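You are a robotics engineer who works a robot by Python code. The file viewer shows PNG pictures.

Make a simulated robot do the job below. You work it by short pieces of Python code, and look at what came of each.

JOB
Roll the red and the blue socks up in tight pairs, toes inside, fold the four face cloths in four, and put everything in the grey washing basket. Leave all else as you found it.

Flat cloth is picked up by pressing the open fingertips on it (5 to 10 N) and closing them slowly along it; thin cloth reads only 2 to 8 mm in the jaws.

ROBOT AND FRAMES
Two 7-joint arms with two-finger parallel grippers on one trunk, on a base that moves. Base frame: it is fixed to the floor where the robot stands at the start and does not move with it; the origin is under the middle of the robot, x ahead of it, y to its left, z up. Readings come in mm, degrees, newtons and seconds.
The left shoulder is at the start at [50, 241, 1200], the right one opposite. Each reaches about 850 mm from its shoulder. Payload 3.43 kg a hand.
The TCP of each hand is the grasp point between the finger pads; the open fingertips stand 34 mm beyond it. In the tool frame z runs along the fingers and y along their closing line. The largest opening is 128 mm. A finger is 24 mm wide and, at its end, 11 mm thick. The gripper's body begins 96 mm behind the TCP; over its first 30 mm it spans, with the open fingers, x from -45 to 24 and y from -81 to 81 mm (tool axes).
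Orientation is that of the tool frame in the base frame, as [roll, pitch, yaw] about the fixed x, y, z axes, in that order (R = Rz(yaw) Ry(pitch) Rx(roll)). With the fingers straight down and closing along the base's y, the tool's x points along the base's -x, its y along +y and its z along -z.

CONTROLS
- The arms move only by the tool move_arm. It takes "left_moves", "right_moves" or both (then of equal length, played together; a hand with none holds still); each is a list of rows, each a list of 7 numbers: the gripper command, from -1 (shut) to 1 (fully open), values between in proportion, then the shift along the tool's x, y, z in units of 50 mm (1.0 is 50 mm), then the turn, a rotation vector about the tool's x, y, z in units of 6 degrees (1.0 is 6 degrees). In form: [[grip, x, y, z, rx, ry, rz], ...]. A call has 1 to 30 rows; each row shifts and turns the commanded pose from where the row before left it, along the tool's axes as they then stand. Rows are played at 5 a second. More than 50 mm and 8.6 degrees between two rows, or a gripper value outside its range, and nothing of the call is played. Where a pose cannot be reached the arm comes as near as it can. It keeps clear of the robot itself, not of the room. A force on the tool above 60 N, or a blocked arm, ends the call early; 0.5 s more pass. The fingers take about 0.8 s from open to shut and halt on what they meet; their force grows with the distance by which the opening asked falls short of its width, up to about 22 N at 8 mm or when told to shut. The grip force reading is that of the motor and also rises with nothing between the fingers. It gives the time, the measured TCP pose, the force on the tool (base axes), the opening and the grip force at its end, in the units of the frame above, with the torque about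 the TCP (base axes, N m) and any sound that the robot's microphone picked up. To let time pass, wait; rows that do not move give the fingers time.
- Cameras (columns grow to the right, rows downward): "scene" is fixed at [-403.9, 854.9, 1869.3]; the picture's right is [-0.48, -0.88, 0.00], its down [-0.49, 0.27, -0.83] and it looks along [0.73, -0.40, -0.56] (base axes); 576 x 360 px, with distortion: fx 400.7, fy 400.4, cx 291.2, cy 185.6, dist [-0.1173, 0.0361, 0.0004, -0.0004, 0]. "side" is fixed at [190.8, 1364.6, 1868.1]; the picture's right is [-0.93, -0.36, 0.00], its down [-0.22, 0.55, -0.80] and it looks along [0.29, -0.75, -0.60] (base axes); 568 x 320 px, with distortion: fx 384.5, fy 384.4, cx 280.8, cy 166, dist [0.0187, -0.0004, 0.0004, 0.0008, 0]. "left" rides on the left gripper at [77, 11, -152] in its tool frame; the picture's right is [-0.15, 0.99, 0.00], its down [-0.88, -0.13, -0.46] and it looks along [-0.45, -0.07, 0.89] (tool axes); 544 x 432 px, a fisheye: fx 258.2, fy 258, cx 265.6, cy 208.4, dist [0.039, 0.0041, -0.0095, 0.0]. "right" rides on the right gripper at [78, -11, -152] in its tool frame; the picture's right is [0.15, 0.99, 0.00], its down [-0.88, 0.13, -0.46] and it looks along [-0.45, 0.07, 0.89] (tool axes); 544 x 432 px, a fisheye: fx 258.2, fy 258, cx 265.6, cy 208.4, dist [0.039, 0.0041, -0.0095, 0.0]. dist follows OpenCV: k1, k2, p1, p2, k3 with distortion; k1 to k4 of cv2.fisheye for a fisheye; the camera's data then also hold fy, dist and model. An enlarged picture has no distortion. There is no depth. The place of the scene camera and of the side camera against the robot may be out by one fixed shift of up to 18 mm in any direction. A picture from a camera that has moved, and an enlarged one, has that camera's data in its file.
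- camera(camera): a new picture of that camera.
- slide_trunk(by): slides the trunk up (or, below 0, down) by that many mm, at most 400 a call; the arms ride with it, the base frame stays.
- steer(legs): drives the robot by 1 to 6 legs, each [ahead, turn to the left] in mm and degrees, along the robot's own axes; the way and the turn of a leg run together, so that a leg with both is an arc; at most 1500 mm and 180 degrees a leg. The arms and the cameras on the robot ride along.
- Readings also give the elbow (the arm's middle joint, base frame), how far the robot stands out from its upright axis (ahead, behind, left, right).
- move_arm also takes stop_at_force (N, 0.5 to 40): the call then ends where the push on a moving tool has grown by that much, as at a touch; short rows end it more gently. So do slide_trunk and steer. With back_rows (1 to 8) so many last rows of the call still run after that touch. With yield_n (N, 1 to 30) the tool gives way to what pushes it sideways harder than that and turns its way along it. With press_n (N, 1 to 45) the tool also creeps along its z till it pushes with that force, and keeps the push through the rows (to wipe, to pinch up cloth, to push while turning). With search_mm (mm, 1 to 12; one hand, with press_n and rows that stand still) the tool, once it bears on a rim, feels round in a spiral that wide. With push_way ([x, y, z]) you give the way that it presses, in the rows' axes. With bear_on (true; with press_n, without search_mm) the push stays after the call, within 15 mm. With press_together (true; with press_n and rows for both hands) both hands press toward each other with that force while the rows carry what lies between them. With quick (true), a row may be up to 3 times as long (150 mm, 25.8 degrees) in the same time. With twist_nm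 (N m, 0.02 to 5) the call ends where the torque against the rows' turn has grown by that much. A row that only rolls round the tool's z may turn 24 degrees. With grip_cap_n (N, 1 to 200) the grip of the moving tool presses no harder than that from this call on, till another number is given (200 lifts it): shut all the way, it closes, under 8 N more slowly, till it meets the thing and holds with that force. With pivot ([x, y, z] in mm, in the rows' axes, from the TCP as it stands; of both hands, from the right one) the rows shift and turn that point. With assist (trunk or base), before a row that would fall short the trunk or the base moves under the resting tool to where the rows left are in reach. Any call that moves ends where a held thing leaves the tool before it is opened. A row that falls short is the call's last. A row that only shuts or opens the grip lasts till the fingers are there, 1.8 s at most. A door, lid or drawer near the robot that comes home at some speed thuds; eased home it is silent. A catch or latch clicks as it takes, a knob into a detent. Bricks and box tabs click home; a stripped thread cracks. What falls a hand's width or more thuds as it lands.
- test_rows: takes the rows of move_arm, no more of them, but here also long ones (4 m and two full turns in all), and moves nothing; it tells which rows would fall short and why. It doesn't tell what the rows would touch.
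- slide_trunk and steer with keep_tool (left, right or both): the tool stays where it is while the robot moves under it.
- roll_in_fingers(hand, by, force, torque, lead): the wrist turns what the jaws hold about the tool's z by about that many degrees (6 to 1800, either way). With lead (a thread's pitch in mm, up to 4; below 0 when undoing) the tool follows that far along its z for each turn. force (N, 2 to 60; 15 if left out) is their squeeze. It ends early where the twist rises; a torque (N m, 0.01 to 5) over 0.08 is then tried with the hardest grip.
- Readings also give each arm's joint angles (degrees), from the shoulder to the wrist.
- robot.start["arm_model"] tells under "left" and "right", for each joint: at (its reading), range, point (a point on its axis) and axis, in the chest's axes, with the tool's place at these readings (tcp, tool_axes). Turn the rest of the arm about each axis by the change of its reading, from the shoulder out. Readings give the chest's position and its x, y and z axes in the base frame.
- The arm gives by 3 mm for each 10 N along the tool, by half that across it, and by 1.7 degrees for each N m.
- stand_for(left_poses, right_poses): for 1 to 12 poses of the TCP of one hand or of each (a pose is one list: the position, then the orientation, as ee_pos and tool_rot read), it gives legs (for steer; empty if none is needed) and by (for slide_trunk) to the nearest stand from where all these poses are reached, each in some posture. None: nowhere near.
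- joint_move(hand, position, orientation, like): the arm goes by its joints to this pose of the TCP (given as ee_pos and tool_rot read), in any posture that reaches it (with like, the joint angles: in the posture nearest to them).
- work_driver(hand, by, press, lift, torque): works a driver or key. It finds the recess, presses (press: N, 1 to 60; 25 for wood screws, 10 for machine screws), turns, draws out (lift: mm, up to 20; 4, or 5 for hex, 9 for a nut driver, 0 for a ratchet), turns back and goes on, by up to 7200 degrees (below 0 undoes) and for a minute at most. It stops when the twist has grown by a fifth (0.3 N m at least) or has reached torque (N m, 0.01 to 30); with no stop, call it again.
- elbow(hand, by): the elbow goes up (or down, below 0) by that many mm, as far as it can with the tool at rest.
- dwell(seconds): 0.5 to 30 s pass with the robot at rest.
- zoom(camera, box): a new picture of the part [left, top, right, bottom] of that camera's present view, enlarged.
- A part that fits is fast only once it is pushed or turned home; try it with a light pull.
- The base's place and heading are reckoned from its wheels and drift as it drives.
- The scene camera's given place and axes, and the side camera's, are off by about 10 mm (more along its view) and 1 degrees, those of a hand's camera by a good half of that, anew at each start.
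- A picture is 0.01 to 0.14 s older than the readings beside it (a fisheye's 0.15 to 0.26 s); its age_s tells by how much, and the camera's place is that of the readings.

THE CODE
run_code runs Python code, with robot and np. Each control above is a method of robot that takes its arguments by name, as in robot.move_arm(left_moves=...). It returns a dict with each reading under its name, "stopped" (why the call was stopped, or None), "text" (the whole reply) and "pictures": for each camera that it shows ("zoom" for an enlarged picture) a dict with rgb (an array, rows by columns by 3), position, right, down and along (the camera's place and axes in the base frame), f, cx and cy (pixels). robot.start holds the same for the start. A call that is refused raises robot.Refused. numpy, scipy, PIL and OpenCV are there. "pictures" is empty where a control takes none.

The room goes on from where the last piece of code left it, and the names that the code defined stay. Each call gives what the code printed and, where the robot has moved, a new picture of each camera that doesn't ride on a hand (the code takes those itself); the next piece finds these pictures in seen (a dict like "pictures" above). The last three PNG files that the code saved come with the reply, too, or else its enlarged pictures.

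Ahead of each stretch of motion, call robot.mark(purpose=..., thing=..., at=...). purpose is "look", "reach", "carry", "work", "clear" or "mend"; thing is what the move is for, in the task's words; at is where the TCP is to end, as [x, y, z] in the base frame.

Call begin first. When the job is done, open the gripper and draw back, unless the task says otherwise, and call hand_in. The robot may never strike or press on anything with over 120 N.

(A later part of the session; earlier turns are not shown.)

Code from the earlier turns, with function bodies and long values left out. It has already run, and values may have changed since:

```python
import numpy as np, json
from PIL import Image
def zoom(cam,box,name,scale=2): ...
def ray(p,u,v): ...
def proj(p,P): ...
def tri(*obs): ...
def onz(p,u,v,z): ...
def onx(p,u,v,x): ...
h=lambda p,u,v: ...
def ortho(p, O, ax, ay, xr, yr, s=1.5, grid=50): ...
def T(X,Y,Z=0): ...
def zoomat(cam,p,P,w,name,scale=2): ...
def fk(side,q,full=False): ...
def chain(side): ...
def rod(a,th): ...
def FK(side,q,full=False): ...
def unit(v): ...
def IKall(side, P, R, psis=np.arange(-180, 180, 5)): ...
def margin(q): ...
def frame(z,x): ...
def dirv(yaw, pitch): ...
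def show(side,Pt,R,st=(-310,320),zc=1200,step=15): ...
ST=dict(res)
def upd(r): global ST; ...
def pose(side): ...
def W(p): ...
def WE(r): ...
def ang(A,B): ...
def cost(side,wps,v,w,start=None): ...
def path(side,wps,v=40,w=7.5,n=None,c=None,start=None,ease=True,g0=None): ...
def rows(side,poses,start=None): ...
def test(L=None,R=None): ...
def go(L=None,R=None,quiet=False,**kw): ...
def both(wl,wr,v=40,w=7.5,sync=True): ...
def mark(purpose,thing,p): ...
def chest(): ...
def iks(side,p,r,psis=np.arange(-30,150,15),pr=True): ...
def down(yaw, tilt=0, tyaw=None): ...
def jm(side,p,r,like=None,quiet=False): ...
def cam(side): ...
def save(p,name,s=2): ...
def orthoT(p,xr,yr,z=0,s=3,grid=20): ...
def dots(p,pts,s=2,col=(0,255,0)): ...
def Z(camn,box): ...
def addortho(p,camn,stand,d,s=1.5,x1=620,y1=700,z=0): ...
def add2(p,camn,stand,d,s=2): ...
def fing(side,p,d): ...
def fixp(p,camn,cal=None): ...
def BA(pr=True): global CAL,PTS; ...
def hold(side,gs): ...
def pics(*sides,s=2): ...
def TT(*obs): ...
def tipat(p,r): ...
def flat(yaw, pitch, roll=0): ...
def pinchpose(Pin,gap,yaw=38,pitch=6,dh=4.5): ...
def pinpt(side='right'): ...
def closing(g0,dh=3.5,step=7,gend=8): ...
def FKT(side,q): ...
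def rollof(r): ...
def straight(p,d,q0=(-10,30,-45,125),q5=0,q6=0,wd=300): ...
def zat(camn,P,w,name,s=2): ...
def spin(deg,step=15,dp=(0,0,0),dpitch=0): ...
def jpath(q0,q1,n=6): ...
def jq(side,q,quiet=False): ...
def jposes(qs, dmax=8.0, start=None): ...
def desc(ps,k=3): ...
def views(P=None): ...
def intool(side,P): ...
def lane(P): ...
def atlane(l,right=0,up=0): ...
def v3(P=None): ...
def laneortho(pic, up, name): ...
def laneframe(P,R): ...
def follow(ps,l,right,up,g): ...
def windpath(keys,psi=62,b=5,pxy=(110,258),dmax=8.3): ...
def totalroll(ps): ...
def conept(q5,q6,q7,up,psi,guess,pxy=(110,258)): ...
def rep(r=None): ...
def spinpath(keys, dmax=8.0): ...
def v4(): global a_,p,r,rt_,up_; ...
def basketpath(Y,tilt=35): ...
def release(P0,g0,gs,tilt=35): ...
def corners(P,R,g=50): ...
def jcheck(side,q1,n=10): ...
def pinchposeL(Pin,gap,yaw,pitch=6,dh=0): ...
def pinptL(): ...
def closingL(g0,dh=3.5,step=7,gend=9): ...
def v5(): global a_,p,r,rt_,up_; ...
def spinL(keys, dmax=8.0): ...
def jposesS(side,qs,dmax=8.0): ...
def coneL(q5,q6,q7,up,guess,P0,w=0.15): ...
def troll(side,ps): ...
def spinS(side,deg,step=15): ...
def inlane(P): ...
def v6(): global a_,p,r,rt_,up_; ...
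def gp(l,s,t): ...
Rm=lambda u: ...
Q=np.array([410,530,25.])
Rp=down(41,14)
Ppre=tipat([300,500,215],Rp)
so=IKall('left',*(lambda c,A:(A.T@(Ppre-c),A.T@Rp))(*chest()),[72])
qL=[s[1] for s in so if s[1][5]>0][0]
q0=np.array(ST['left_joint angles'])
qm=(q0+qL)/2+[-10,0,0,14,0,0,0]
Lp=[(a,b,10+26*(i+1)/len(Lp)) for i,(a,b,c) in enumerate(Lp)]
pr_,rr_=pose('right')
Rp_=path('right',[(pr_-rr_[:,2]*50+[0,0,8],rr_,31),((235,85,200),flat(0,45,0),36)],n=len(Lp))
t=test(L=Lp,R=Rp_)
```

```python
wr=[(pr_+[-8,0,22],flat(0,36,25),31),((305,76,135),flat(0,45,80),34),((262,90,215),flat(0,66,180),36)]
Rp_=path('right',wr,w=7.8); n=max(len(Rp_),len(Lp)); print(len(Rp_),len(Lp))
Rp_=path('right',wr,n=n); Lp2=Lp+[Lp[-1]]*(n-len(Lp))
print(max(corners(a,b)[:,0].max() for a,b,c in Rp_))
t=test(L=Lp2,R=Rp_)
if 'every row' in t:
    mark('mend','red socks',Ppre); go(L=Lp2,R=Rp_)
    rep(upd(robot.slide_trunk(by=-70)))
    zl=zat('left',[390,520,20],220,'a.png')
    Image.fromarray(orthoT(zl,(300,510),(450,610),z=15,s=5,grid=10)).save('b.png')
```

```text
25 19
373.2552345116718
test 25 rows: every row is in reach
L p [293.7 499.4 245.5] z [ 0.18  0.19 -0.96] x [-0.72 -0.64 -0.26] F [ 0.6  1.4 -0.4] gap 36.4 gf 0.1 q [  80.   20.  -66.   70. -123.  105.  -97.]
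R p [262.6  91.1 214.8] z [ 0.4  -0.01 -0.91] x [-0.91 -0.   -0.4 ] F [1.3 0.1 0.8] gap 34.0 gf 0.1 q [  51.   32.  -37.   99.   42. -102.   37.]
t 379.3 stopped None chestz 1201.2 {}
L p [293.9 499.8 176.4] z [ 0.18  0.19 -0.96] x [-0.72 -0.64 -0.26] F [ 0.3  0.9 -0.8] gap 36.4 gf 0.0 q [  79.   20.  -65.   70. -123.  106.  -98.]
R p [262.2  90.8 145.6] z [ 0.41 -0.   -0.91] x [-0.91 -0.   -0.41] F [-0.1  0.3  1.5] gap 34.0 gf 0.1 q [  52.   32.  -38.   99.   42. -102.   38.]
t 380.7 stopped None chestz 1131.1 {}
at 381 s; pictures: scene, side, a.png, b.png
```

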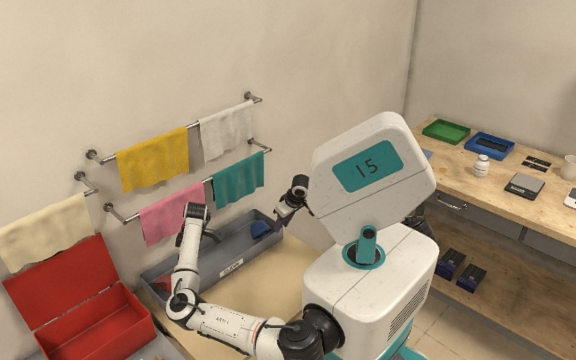

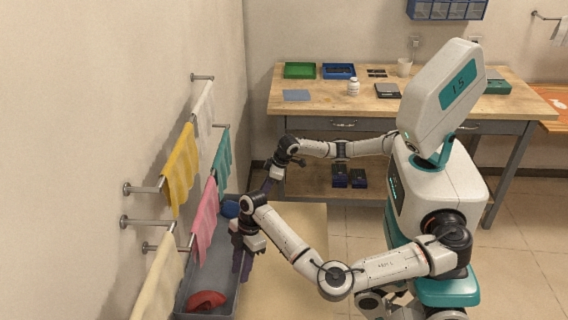

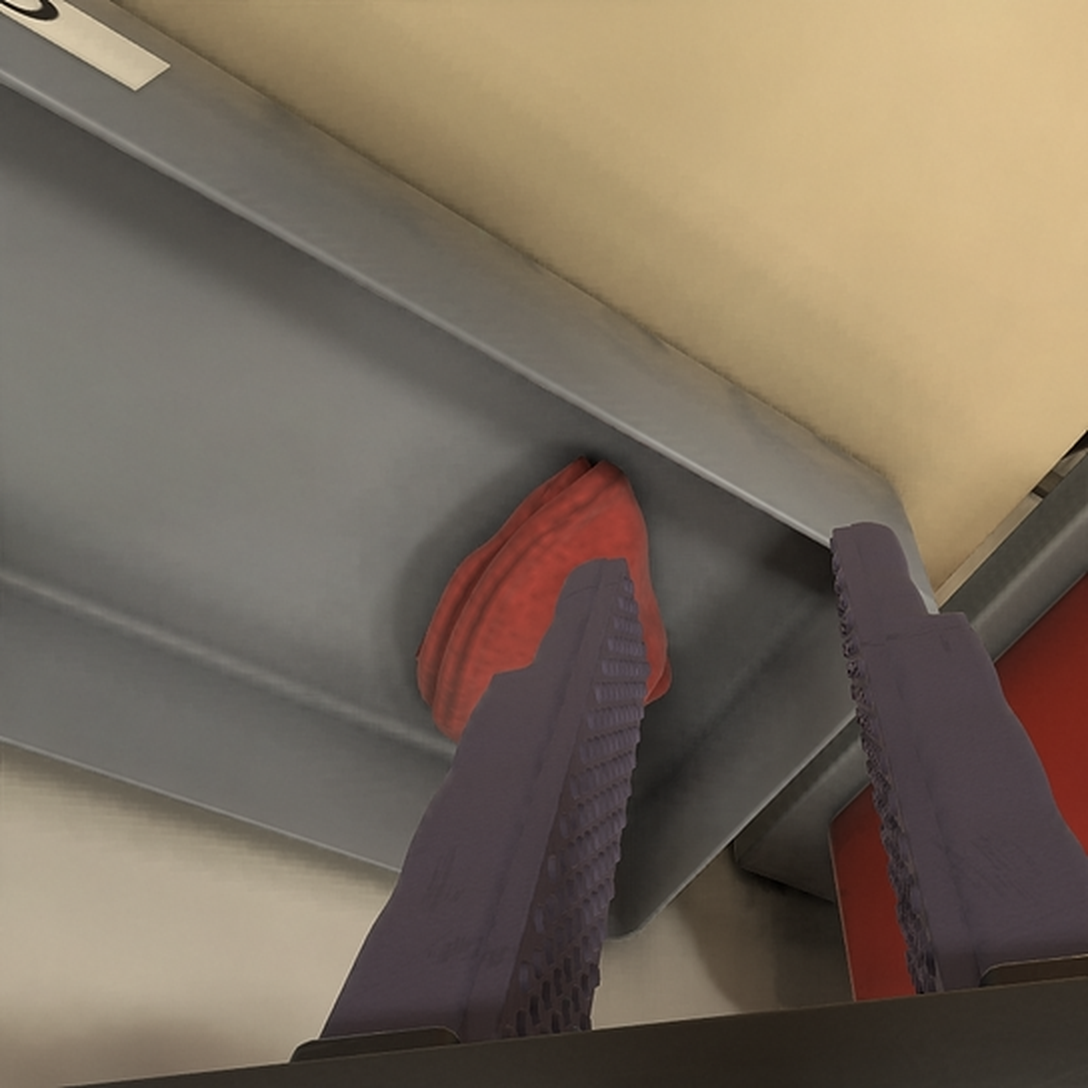

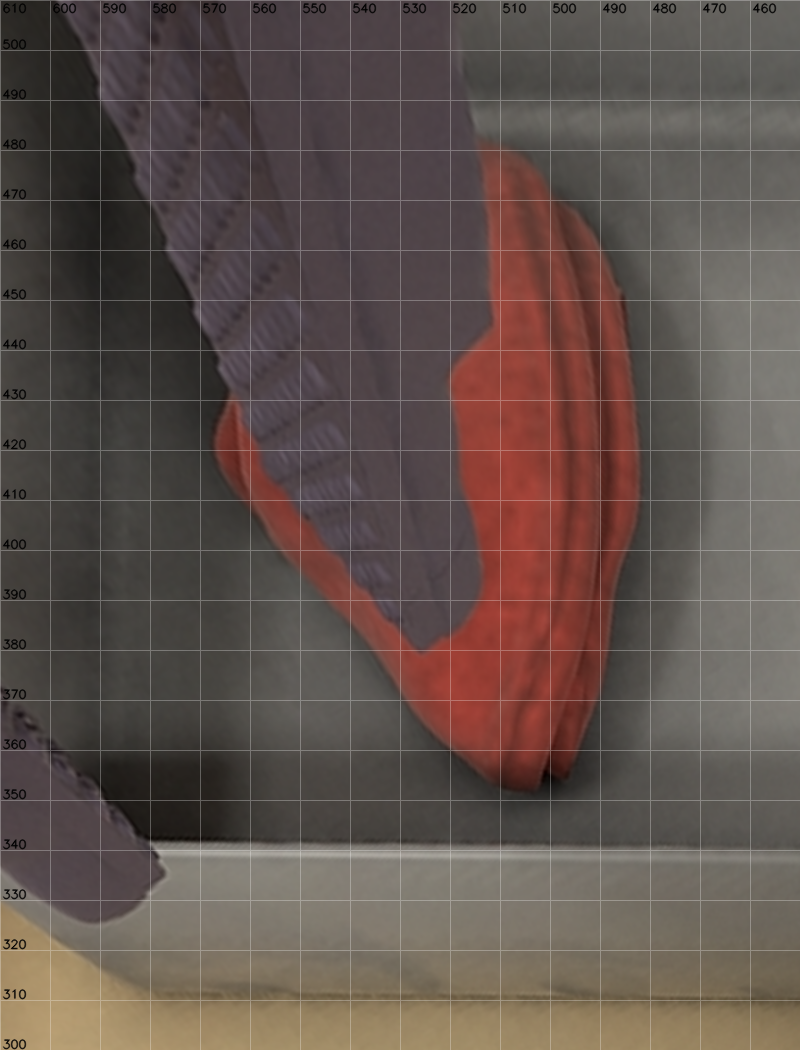

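```python
Pt=np.array([375,523,15.])
mark('reach','red socks',tipat(Pt,Rp))
Pp=path('left',[(tipat(Pt-Rp[:,2]*75,Rp),Rp,36),(tipat(Pt,Rp),Rp,36)],v=28)
t=test(L=Pp)
if 'every row' in t:
    go(L=Pp)
    zat('left',[380,520,20],200,'a.png')
    mark('work','red socks',tipat(Pt,Rp))
    go(L=hold('left',[36,36,36,30,24,18,12,0,0,0,0]),press_n=6)
    zat('left',[380,520,20],200,'b.png'); zat('side',Q,70,'c.png')
```

```text
test 7 rows: every row is in reach
L p [369.2 516.8  51.1] z [ 0.18  0.15 -0.97] x [-0.73 -0.64 -0.24] F [-1.5  0.2  8.8] gap 36.4 gf 0.1 q [  76.    6.  -70.   29. -125.   80. -116.]
R p [261.7  90.5 145.3] z [ 0.41 -0.   -0.91] x [-0.91 -0.   -0.41] F [ 0.1 -0.1  1.7] gap 34.0 gf 0.1 q [  52.   32.  -38.   99.   42. -101.   38.]
t 382.6 stopped None chestz 1131.3 {}
L p [369.4 516.2  52.5] z [ 0.19  0.16 -0.97] x [-0.73 -0.63 -0.25] F [0.8 0.7 6.2] gap 7.1 gf 10.9 q [  76.    6.  -70.   30. -126.   80. -116.]
R p [262.   90.4 145.2] z [ 0.41 -0.   -0.91] x [-0.91 -0.   -0.41] F [ 1.1 -0.2  1.7] gap 34.0 gf 0.0 q [  52.   32.  -38.   99.   42. -102.   38.]
t 390.7 stopped None chestz 1131.1 {}
at 391 s; pictures: scene, side, a.png, b.png, c.png
```

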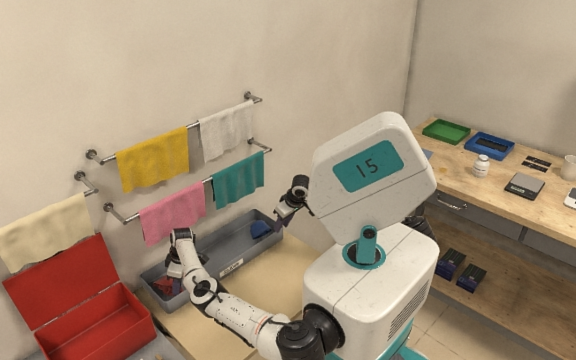

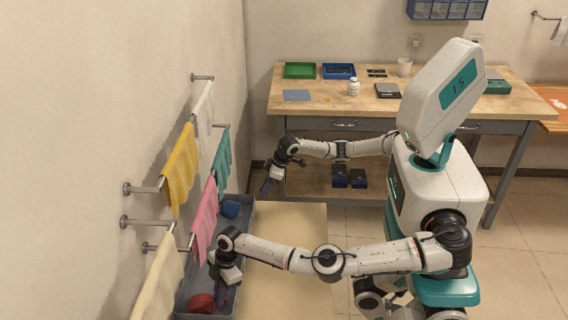

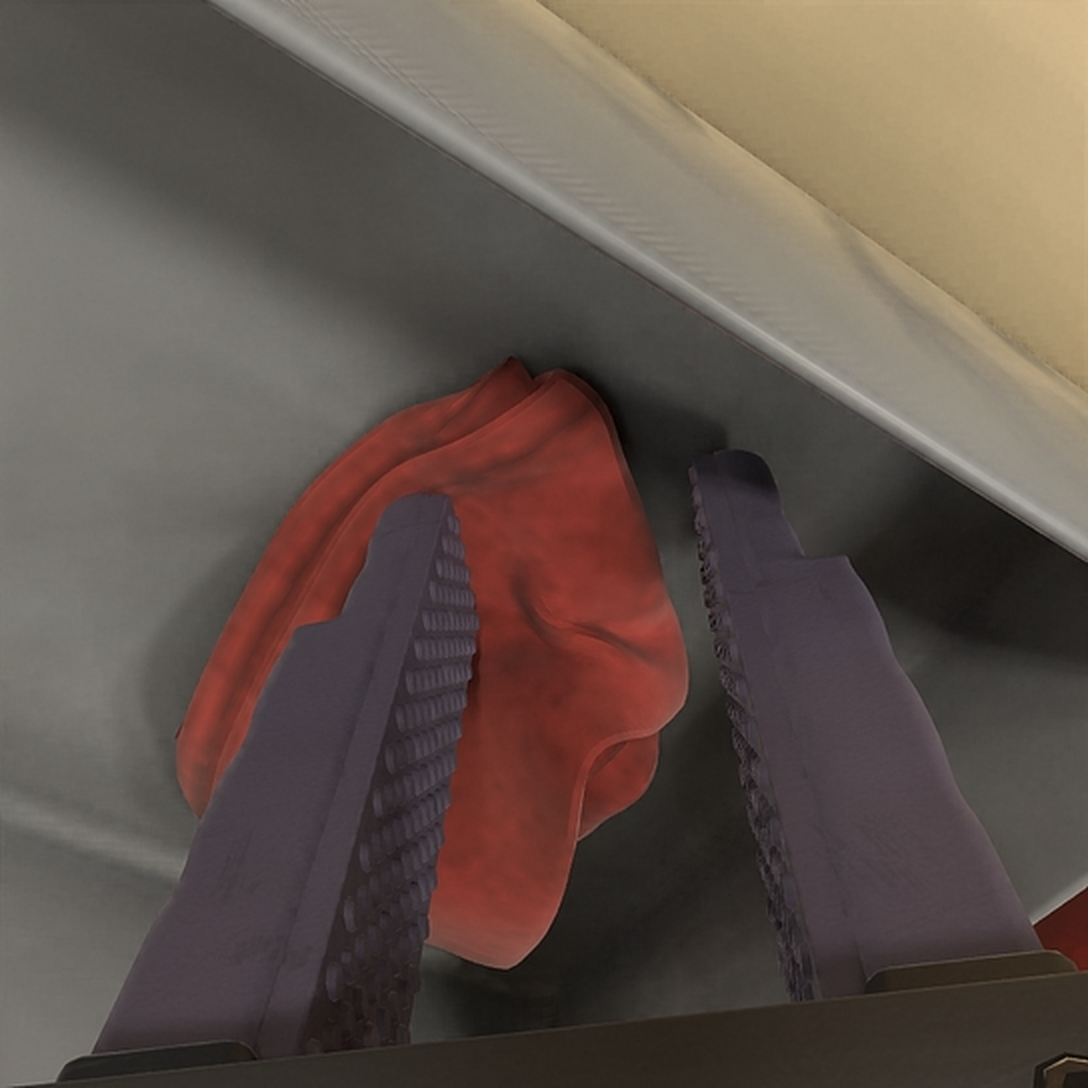

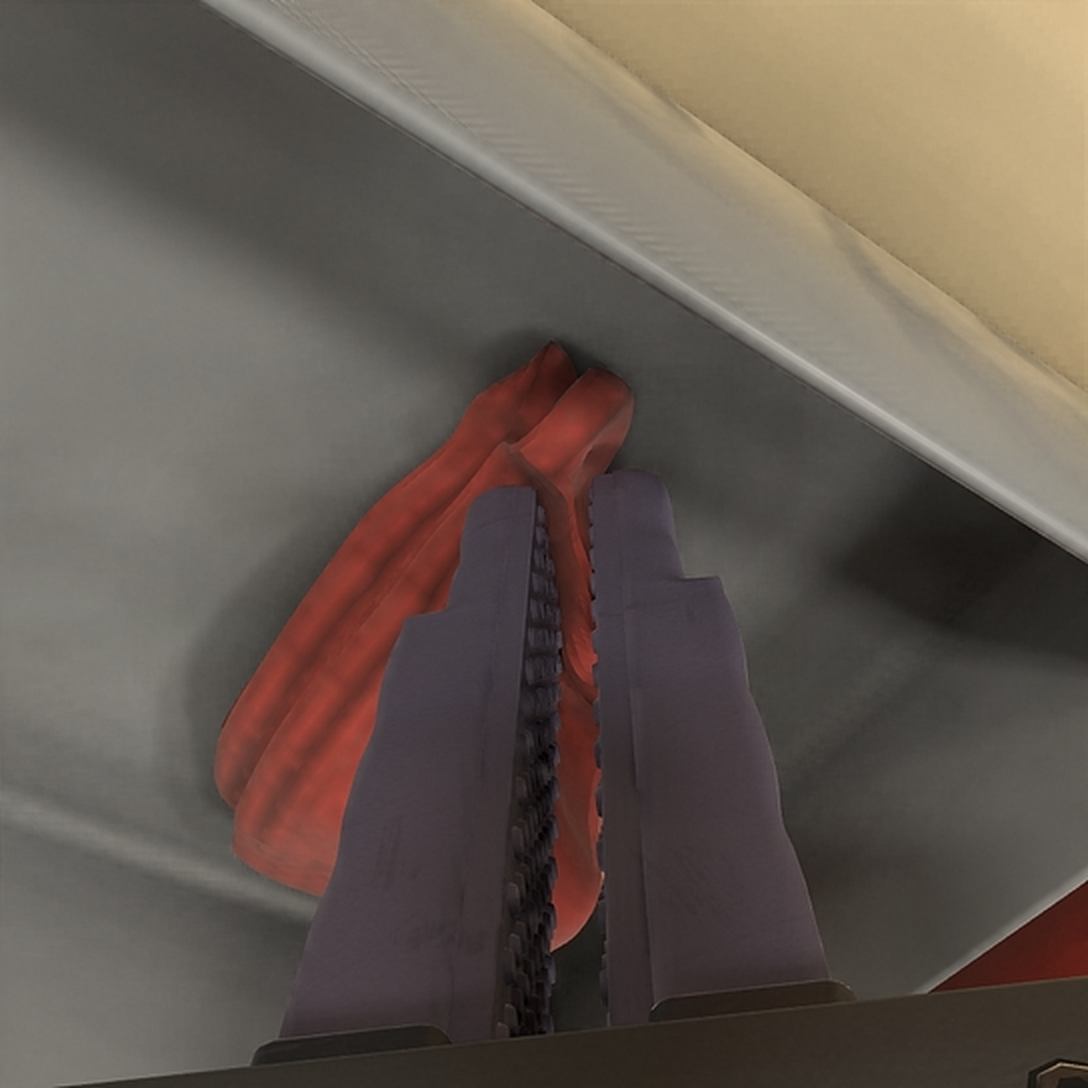

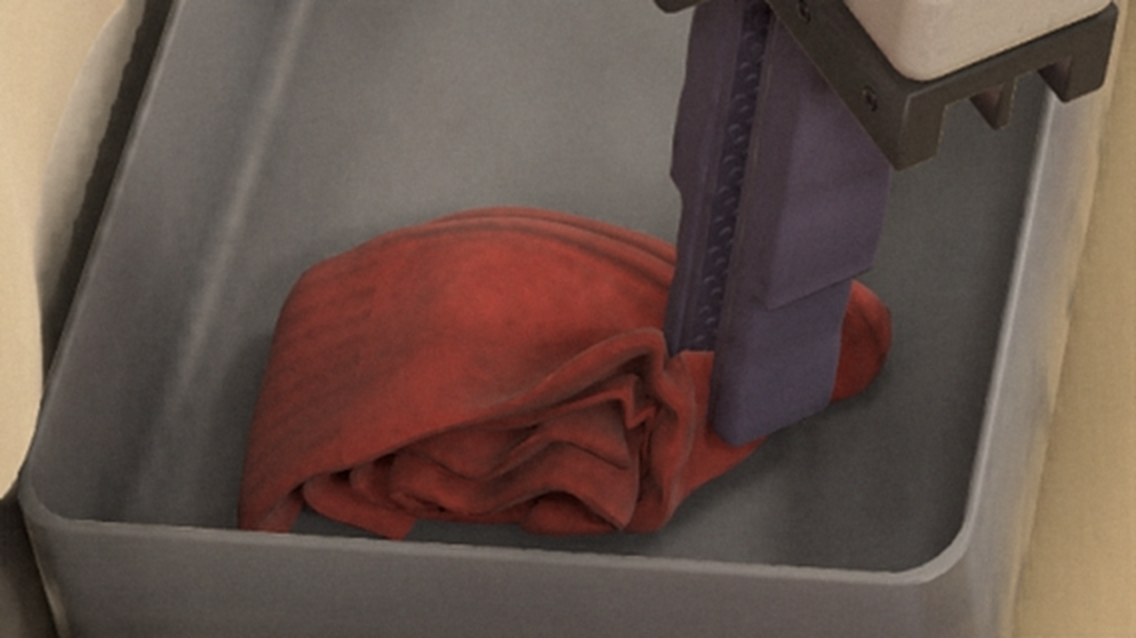

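```python
mark('carry','red socks',[300,530,150])
pl_,rl_=pose('left')
Pp=[(pl_+[0,0,3],Rp,3),(pl_+[0,0,7],Rp,0)]+path('left',[(pl_+[-25,4,45],Rp,0),((315,528,140),down(35,16),0)],v=18,start=(pl_+[0,0,7],Rp),g0=0)
go(L=Pp)
Q=np.array([345,530,70.]); zat('left',Q,230,'a.png'); zat('side',Q,80,'b.png'); zat('scene',Q,80,'c.png');
```

```text
L p [314.5 529.2 136.8] z [ 0.22  0.16 -0.96] x [-0.79 -0.55 -0.27] F [ 0.   0.4 -0.6] gap 6.5 gf 10.0 q [  77.   24.  -69.   68. -122.   96. -107.]
R p [262.2  90.6 144.9] z [ 0.4  -0.   -0.91] x [-0.91 -0.   -0.4 ] F [ 1.2 -0.3  1.7] gap 34.0 gf 0.0 q [  52.   32.  -38.   99.   42. -102.   38.]
t 392.9 stopped None chestz 1131.1 {}
at 393 s; pictures: scene, side, a.png, b.png, c.png
```

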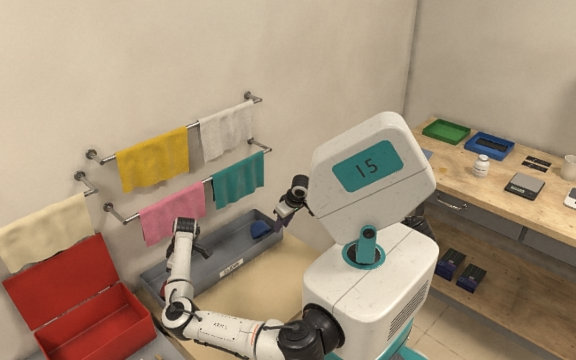

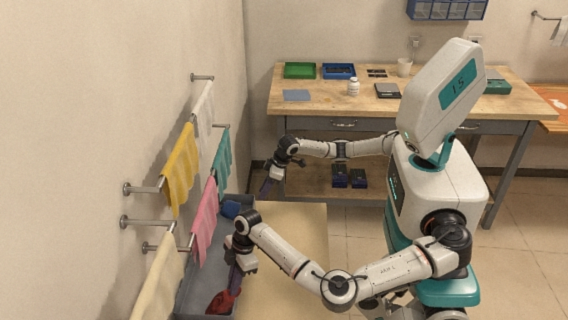

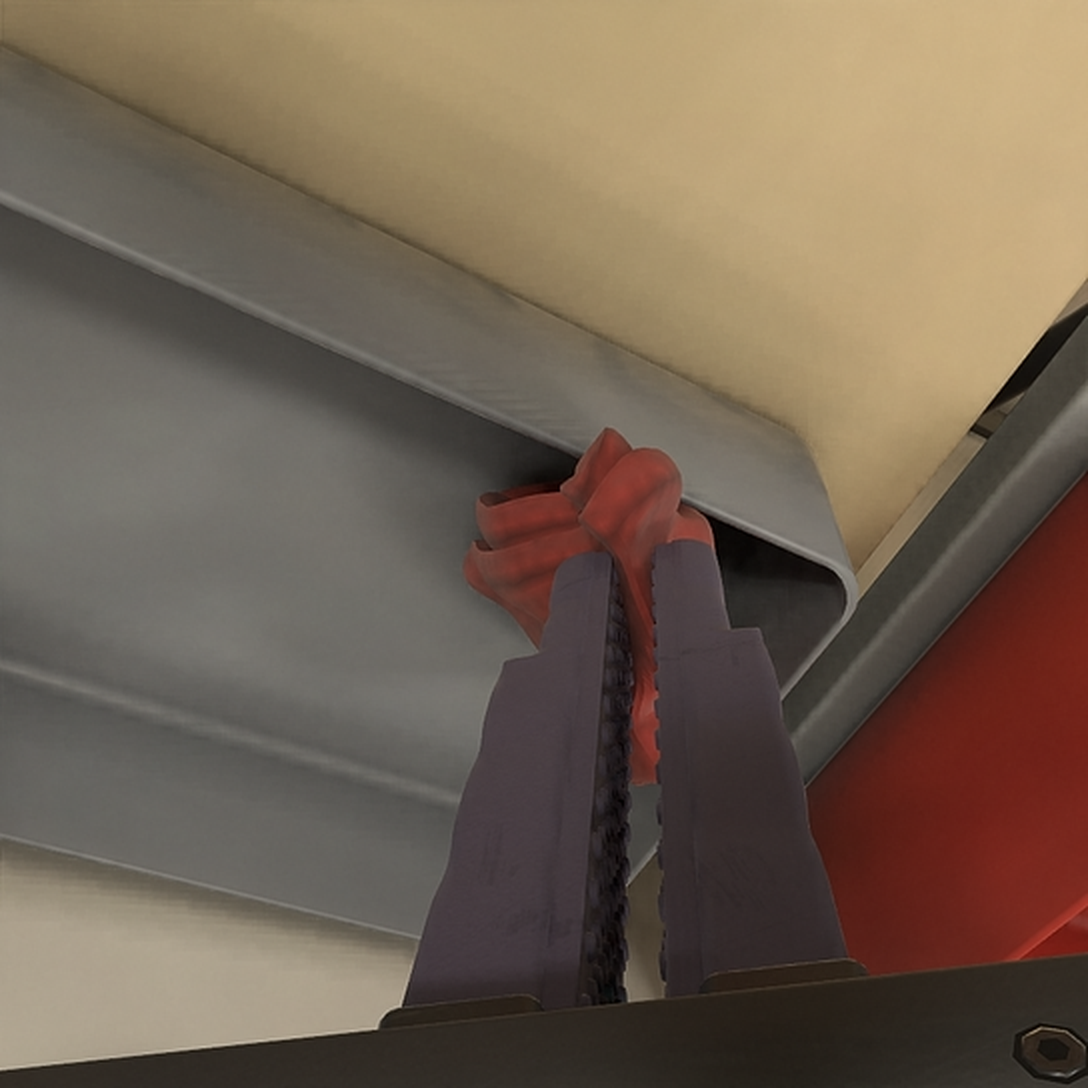

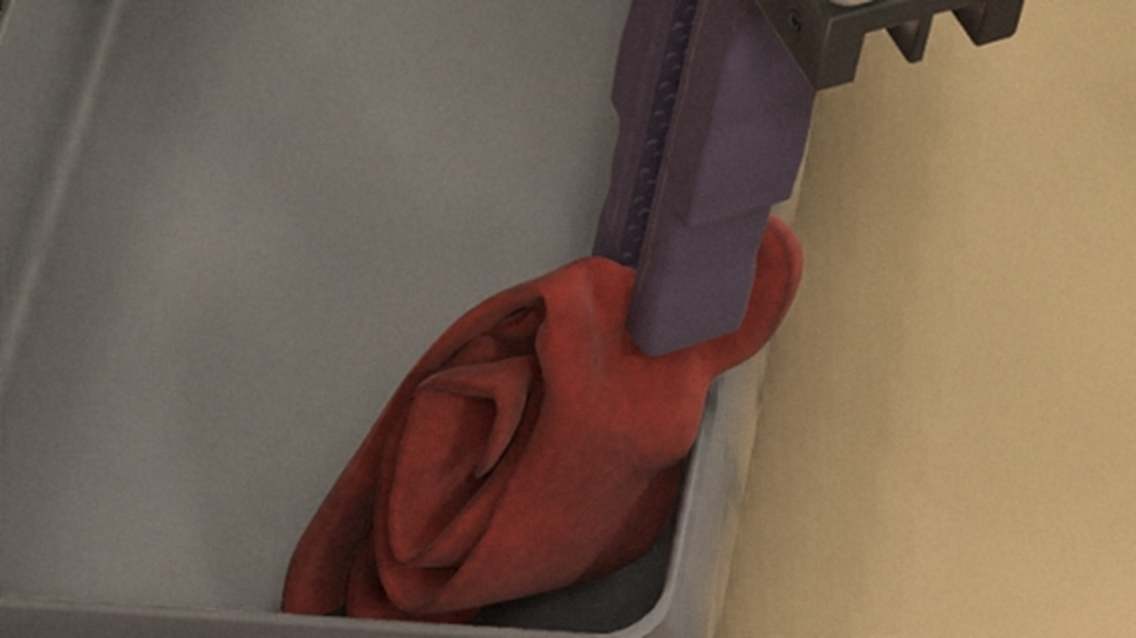

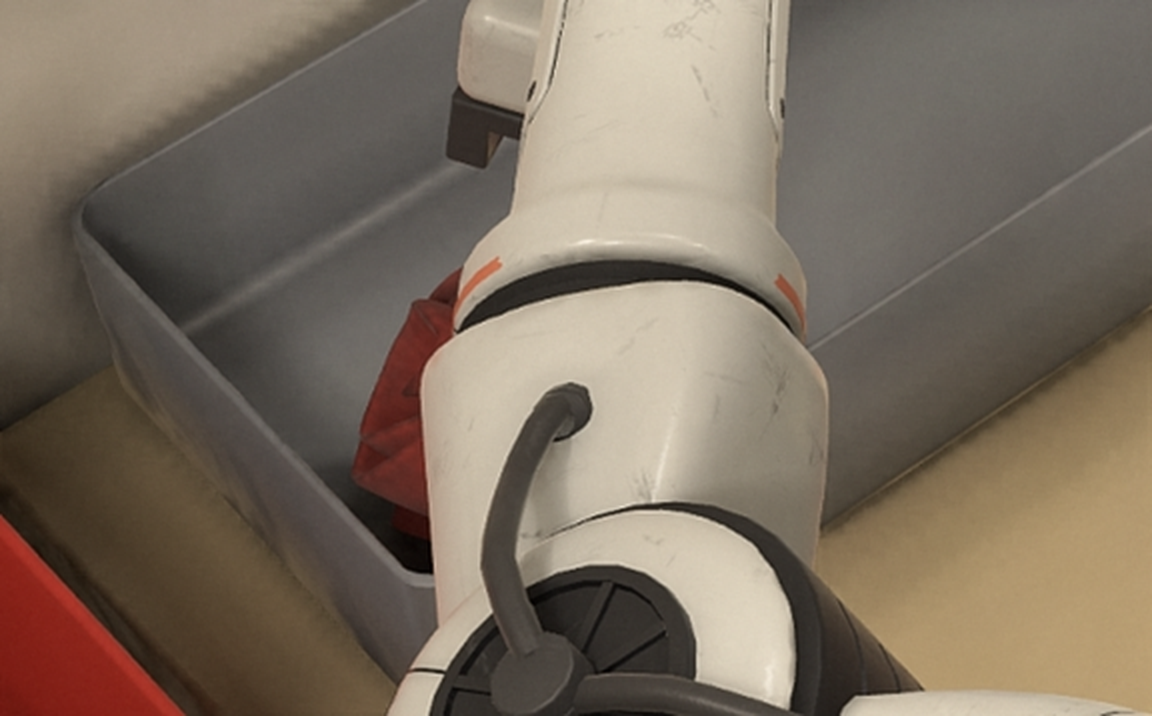

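```python
mark('carry','red socks',[190,560,275])
Pp=path('left',[((300,532,215),down(28,22),0),((262,545,275),down(15,28),0),((185,560,265),down(0,30),0)],v=24)
print(max(corners(a,b,8)[:,0].max() for a,b,c in Pp))
t=test(L=Pp)
if 'every row' in t:
    go(L=Pp)
    Q=np.array([205,560,150.]); zat('left',Q+[0,0,30],230,'a.png'); zat('side',Q,130,'b.png'); zat('right',Q,150,'c.png');
```

```text
351.8817862246867
test 11 rows: every row is in reach
L p [185.7 559.7 264.7] z [ 0.5   0.   -0.87] x [-0.87  0.   -0.5 ] F [-1.   1.1  0.8] gap 6.1 gf 8.5 q [  80.   54.  -59.  119. -111.   98. -123.]
R p [262.4  90.4 144.7] z [ 0.4  -0.   -0.91] x [-0.91 -0.   -0.4 ] F [2.  1.1 1.4] gap 34.0 gf 0.1 q [  52.   32.  -38.   99.   42. -102.   38.]
t 395.7 stopped None chestz 1131.1 {}
at 397 s; pictures: scene, side, a.png, b.png, c.png
```

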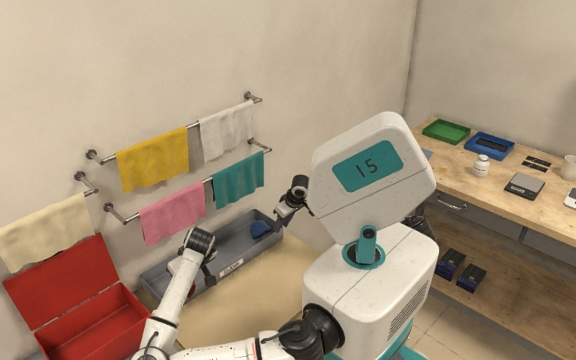

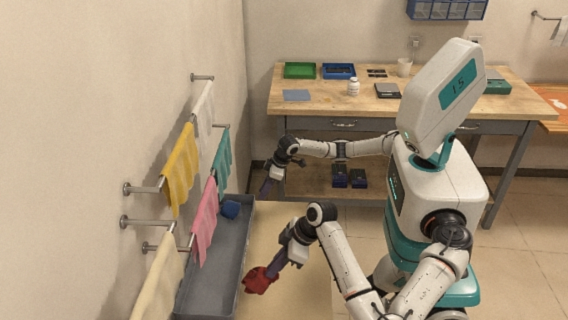

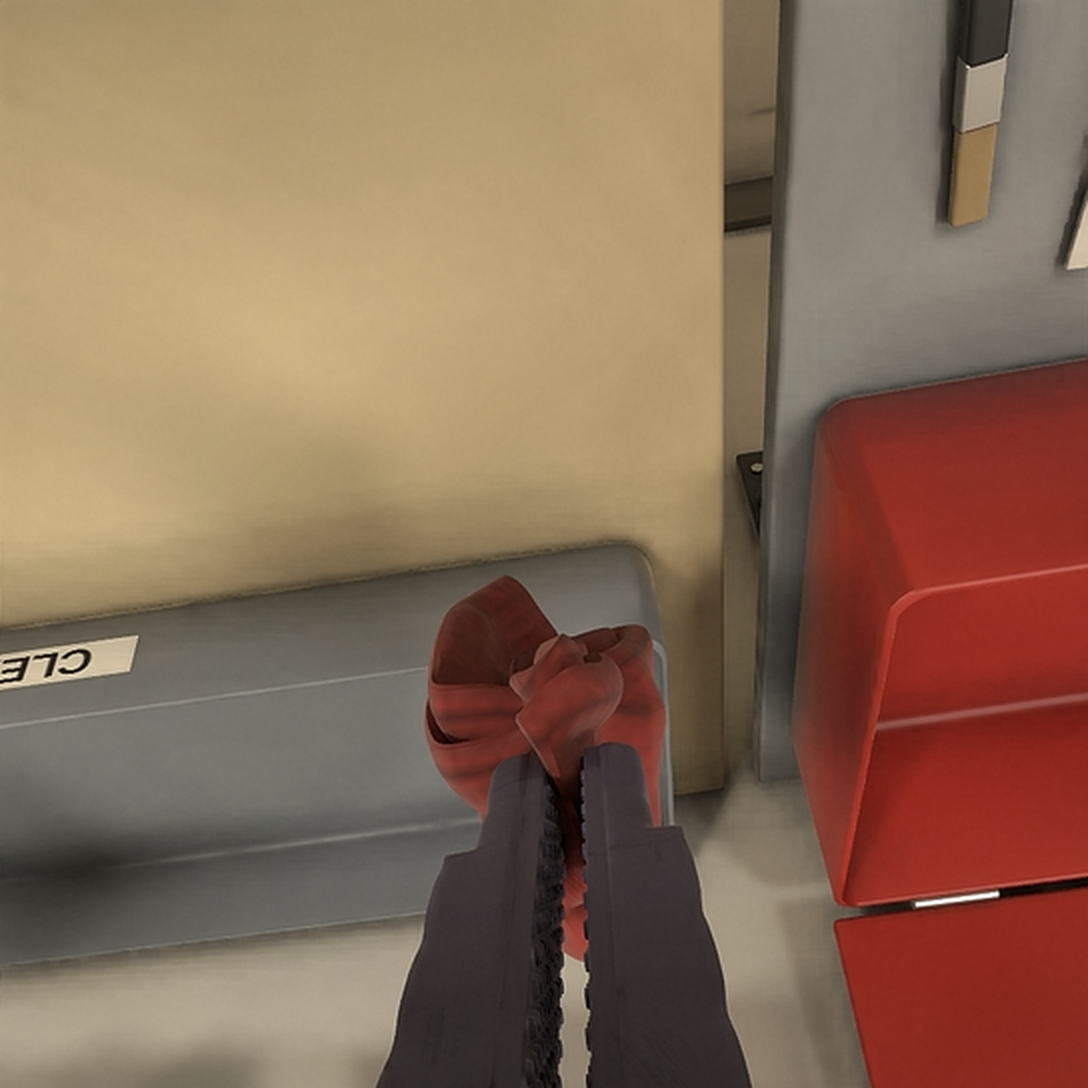

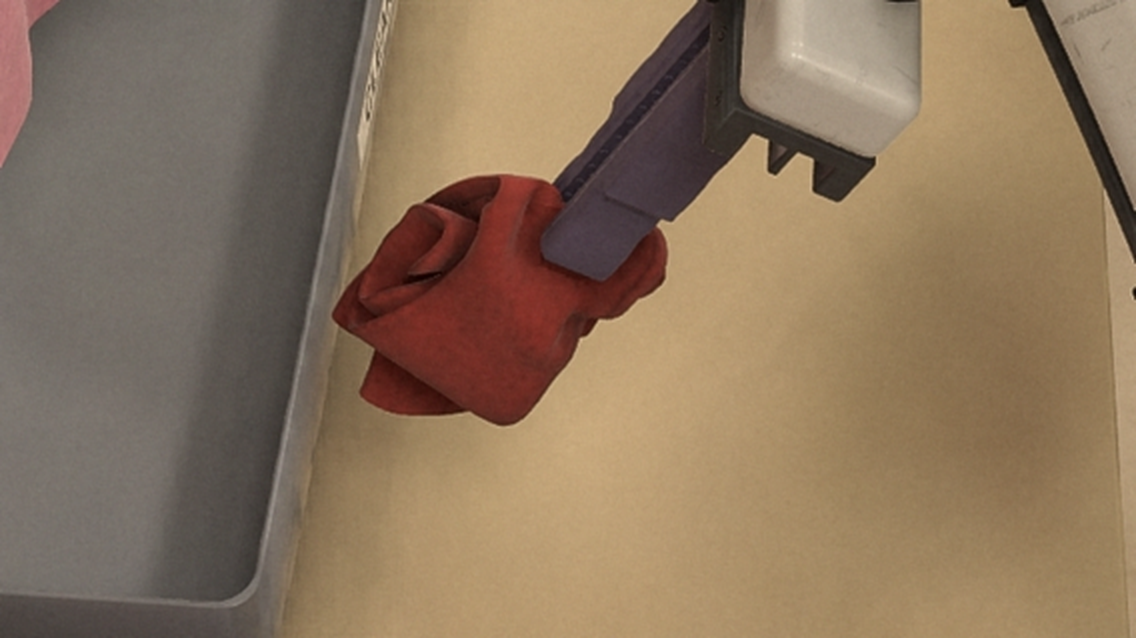

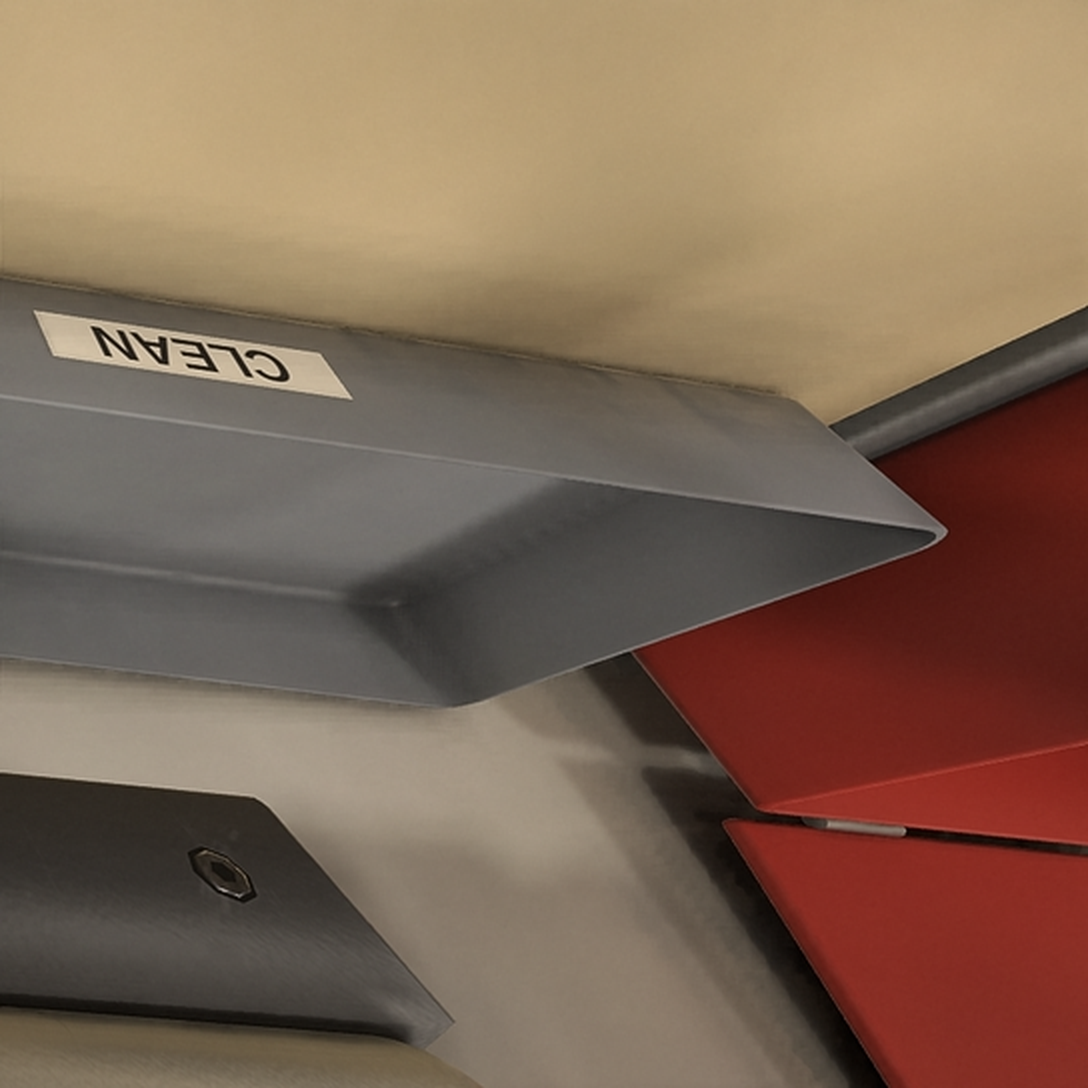

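```python
mark('carry','red socks',[165,385,55])
Ra=down(0,10); Rb=down(0,18,70); Rc=down(0,32,90)
wp=[(tipat([185,565,150],Ra),Ra,0),(tipat([178,535,112],Ra),Ra,0),(tipat([172,465,65],Rb),Rb,0),(tipat([168,400,30],Rc),Rc,0)]
Pp=path('left',wp,v=20,w=6)
t=test(L=Pp)
if 'every row' in t:
    go(L=Pp)
    Q=np.array([180,470,20.]); zat('left',Q,230,'a.png'); zat('side',Q,110,'b.png'); zat('scene',Q,110,'c.png');
```

```text
test 17 rows: every row is in reach
L p [167.9 380.5  60. ] z [ 0.    0.53 -0.85] x [-1.  0.  0.] F [ 1.5  1.9 -0.1] gap 5.1 gf 22.4 q [  85.   -4. -106.   65.  -99.  103. -111.]
R p [262.3  90.8 144.9] z [ 0.4  -0.   -0.91] x [-0.91 -0.   -0.4 ] F [ 0.5 -0.2  1.6] gap 34.0 gf 0.1 q [  51.   32.  -38.   99.   42. -101.   38.]
t 400.5 stopped None chestz 1132.7 {}
at 400 s; pictures: scene, side, a.png, b.png, c.png
```

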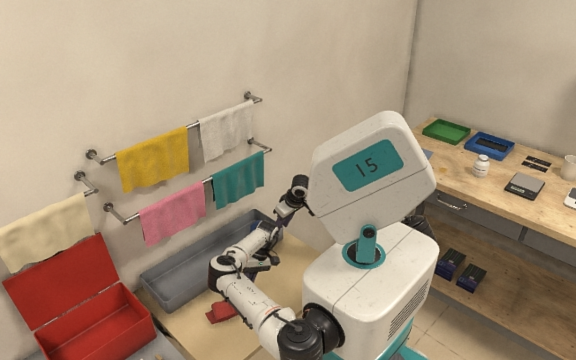

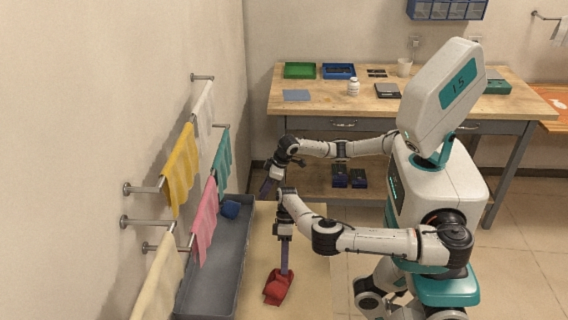

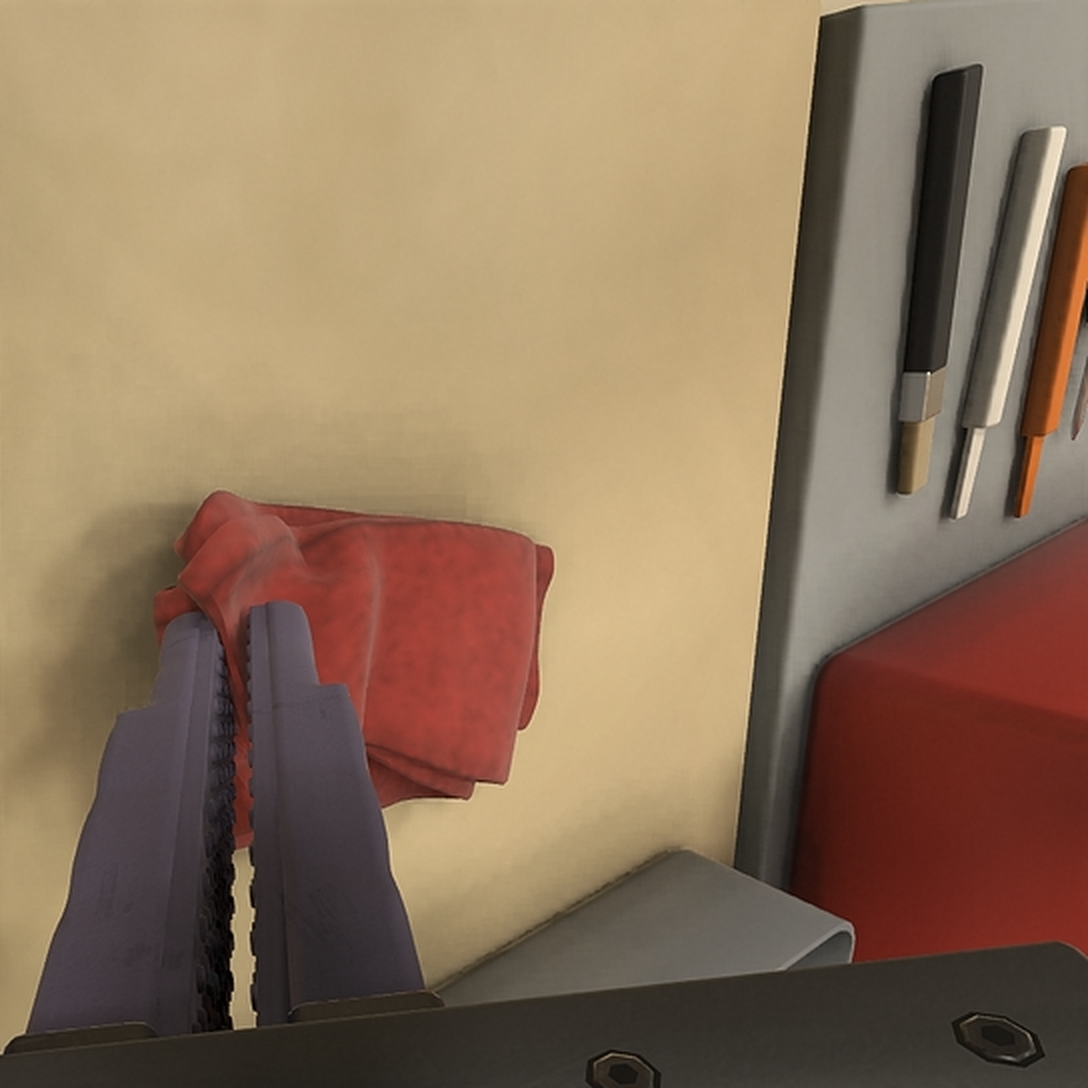

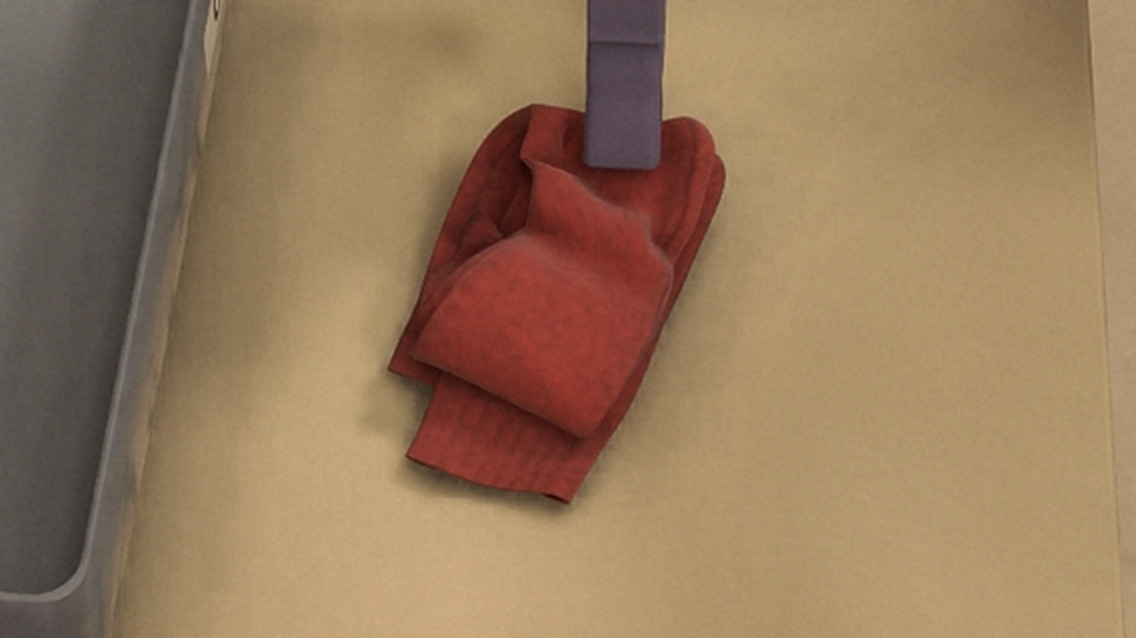

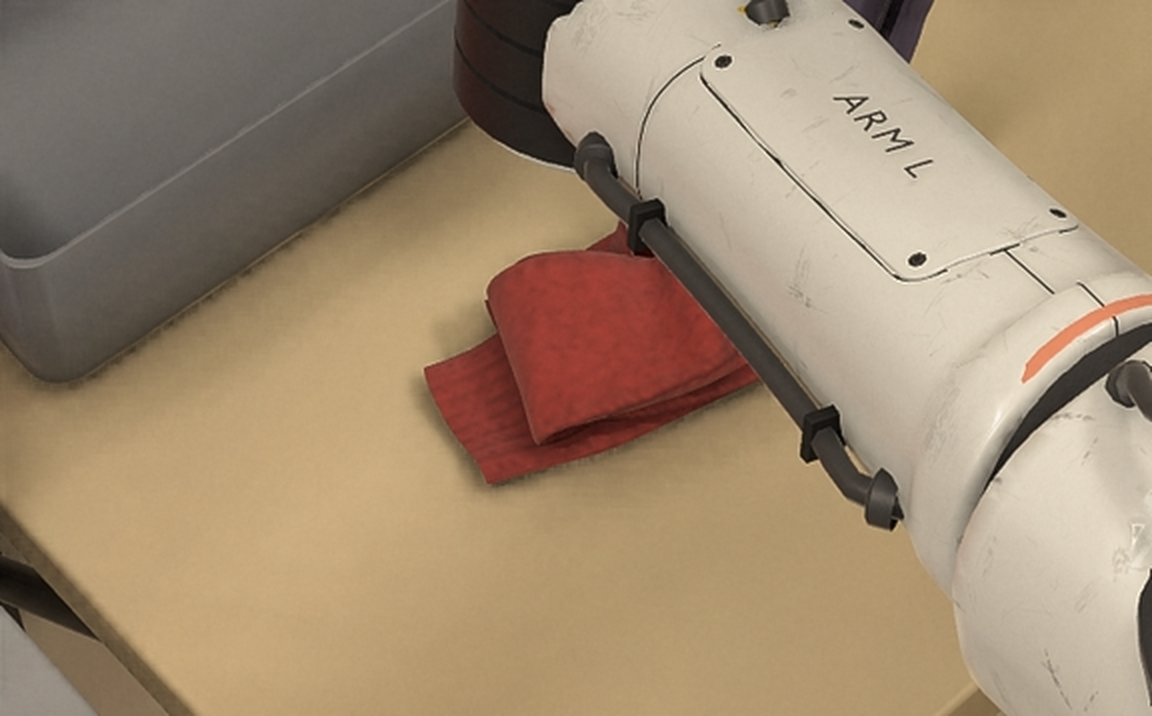

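```python
pl_,rl_=pose('left'); Rn=down(-20,6)
mark('reach','red socks',[195,480,120])
Pp=hold('left',[14,22,26,26])+path('left',[(pl_-rl_[:,2]*28,rl_,26),((175,415,125),down(-8,16,80),34),((188,470,125),Rn,44)],v=22,g0=26)
t=test(L=Pp)
if 'every row' in t:
    go(L=Pp)
    Q=np.array([185,470,20.]); zl=zat('left',Q,200,'a.png'); zsi=zat('side',Q,80,'b.png'); zsc=zat('scene',Q,90,'x.png')
    im=np.hstack([orthoT(z,(110,270),(370,560),z=15,s=4,grid=10) for z in (zl,zsi)]); Image.fromarray(im).save('c.png')
```

```text
test 13 rows: every row is in reach
L p [187.6 471.1 125.1] z [ 0.1  -0.03 -0.99] x [-0.93  0.34 -0.11] F [-0.   1.3  1.3] gap 44.9 gf 0.1 q [  93.   37.  -96.   98.  -93.   80. -139.]
R p [262.5  90.7 145.1] z [ 0.4  -0.   -0.91] x [-0.91 -0.   -0.4 ] F [1.  0.8 2.5] gap 34.0 gf 0.0 q [  52.   32.  -38.   99.   42. -102.   38.]
t 404.6 stopped None chestz 1129.5 {}
at 405 s; pictures: scene, side, b.png, x.png, c.png
```

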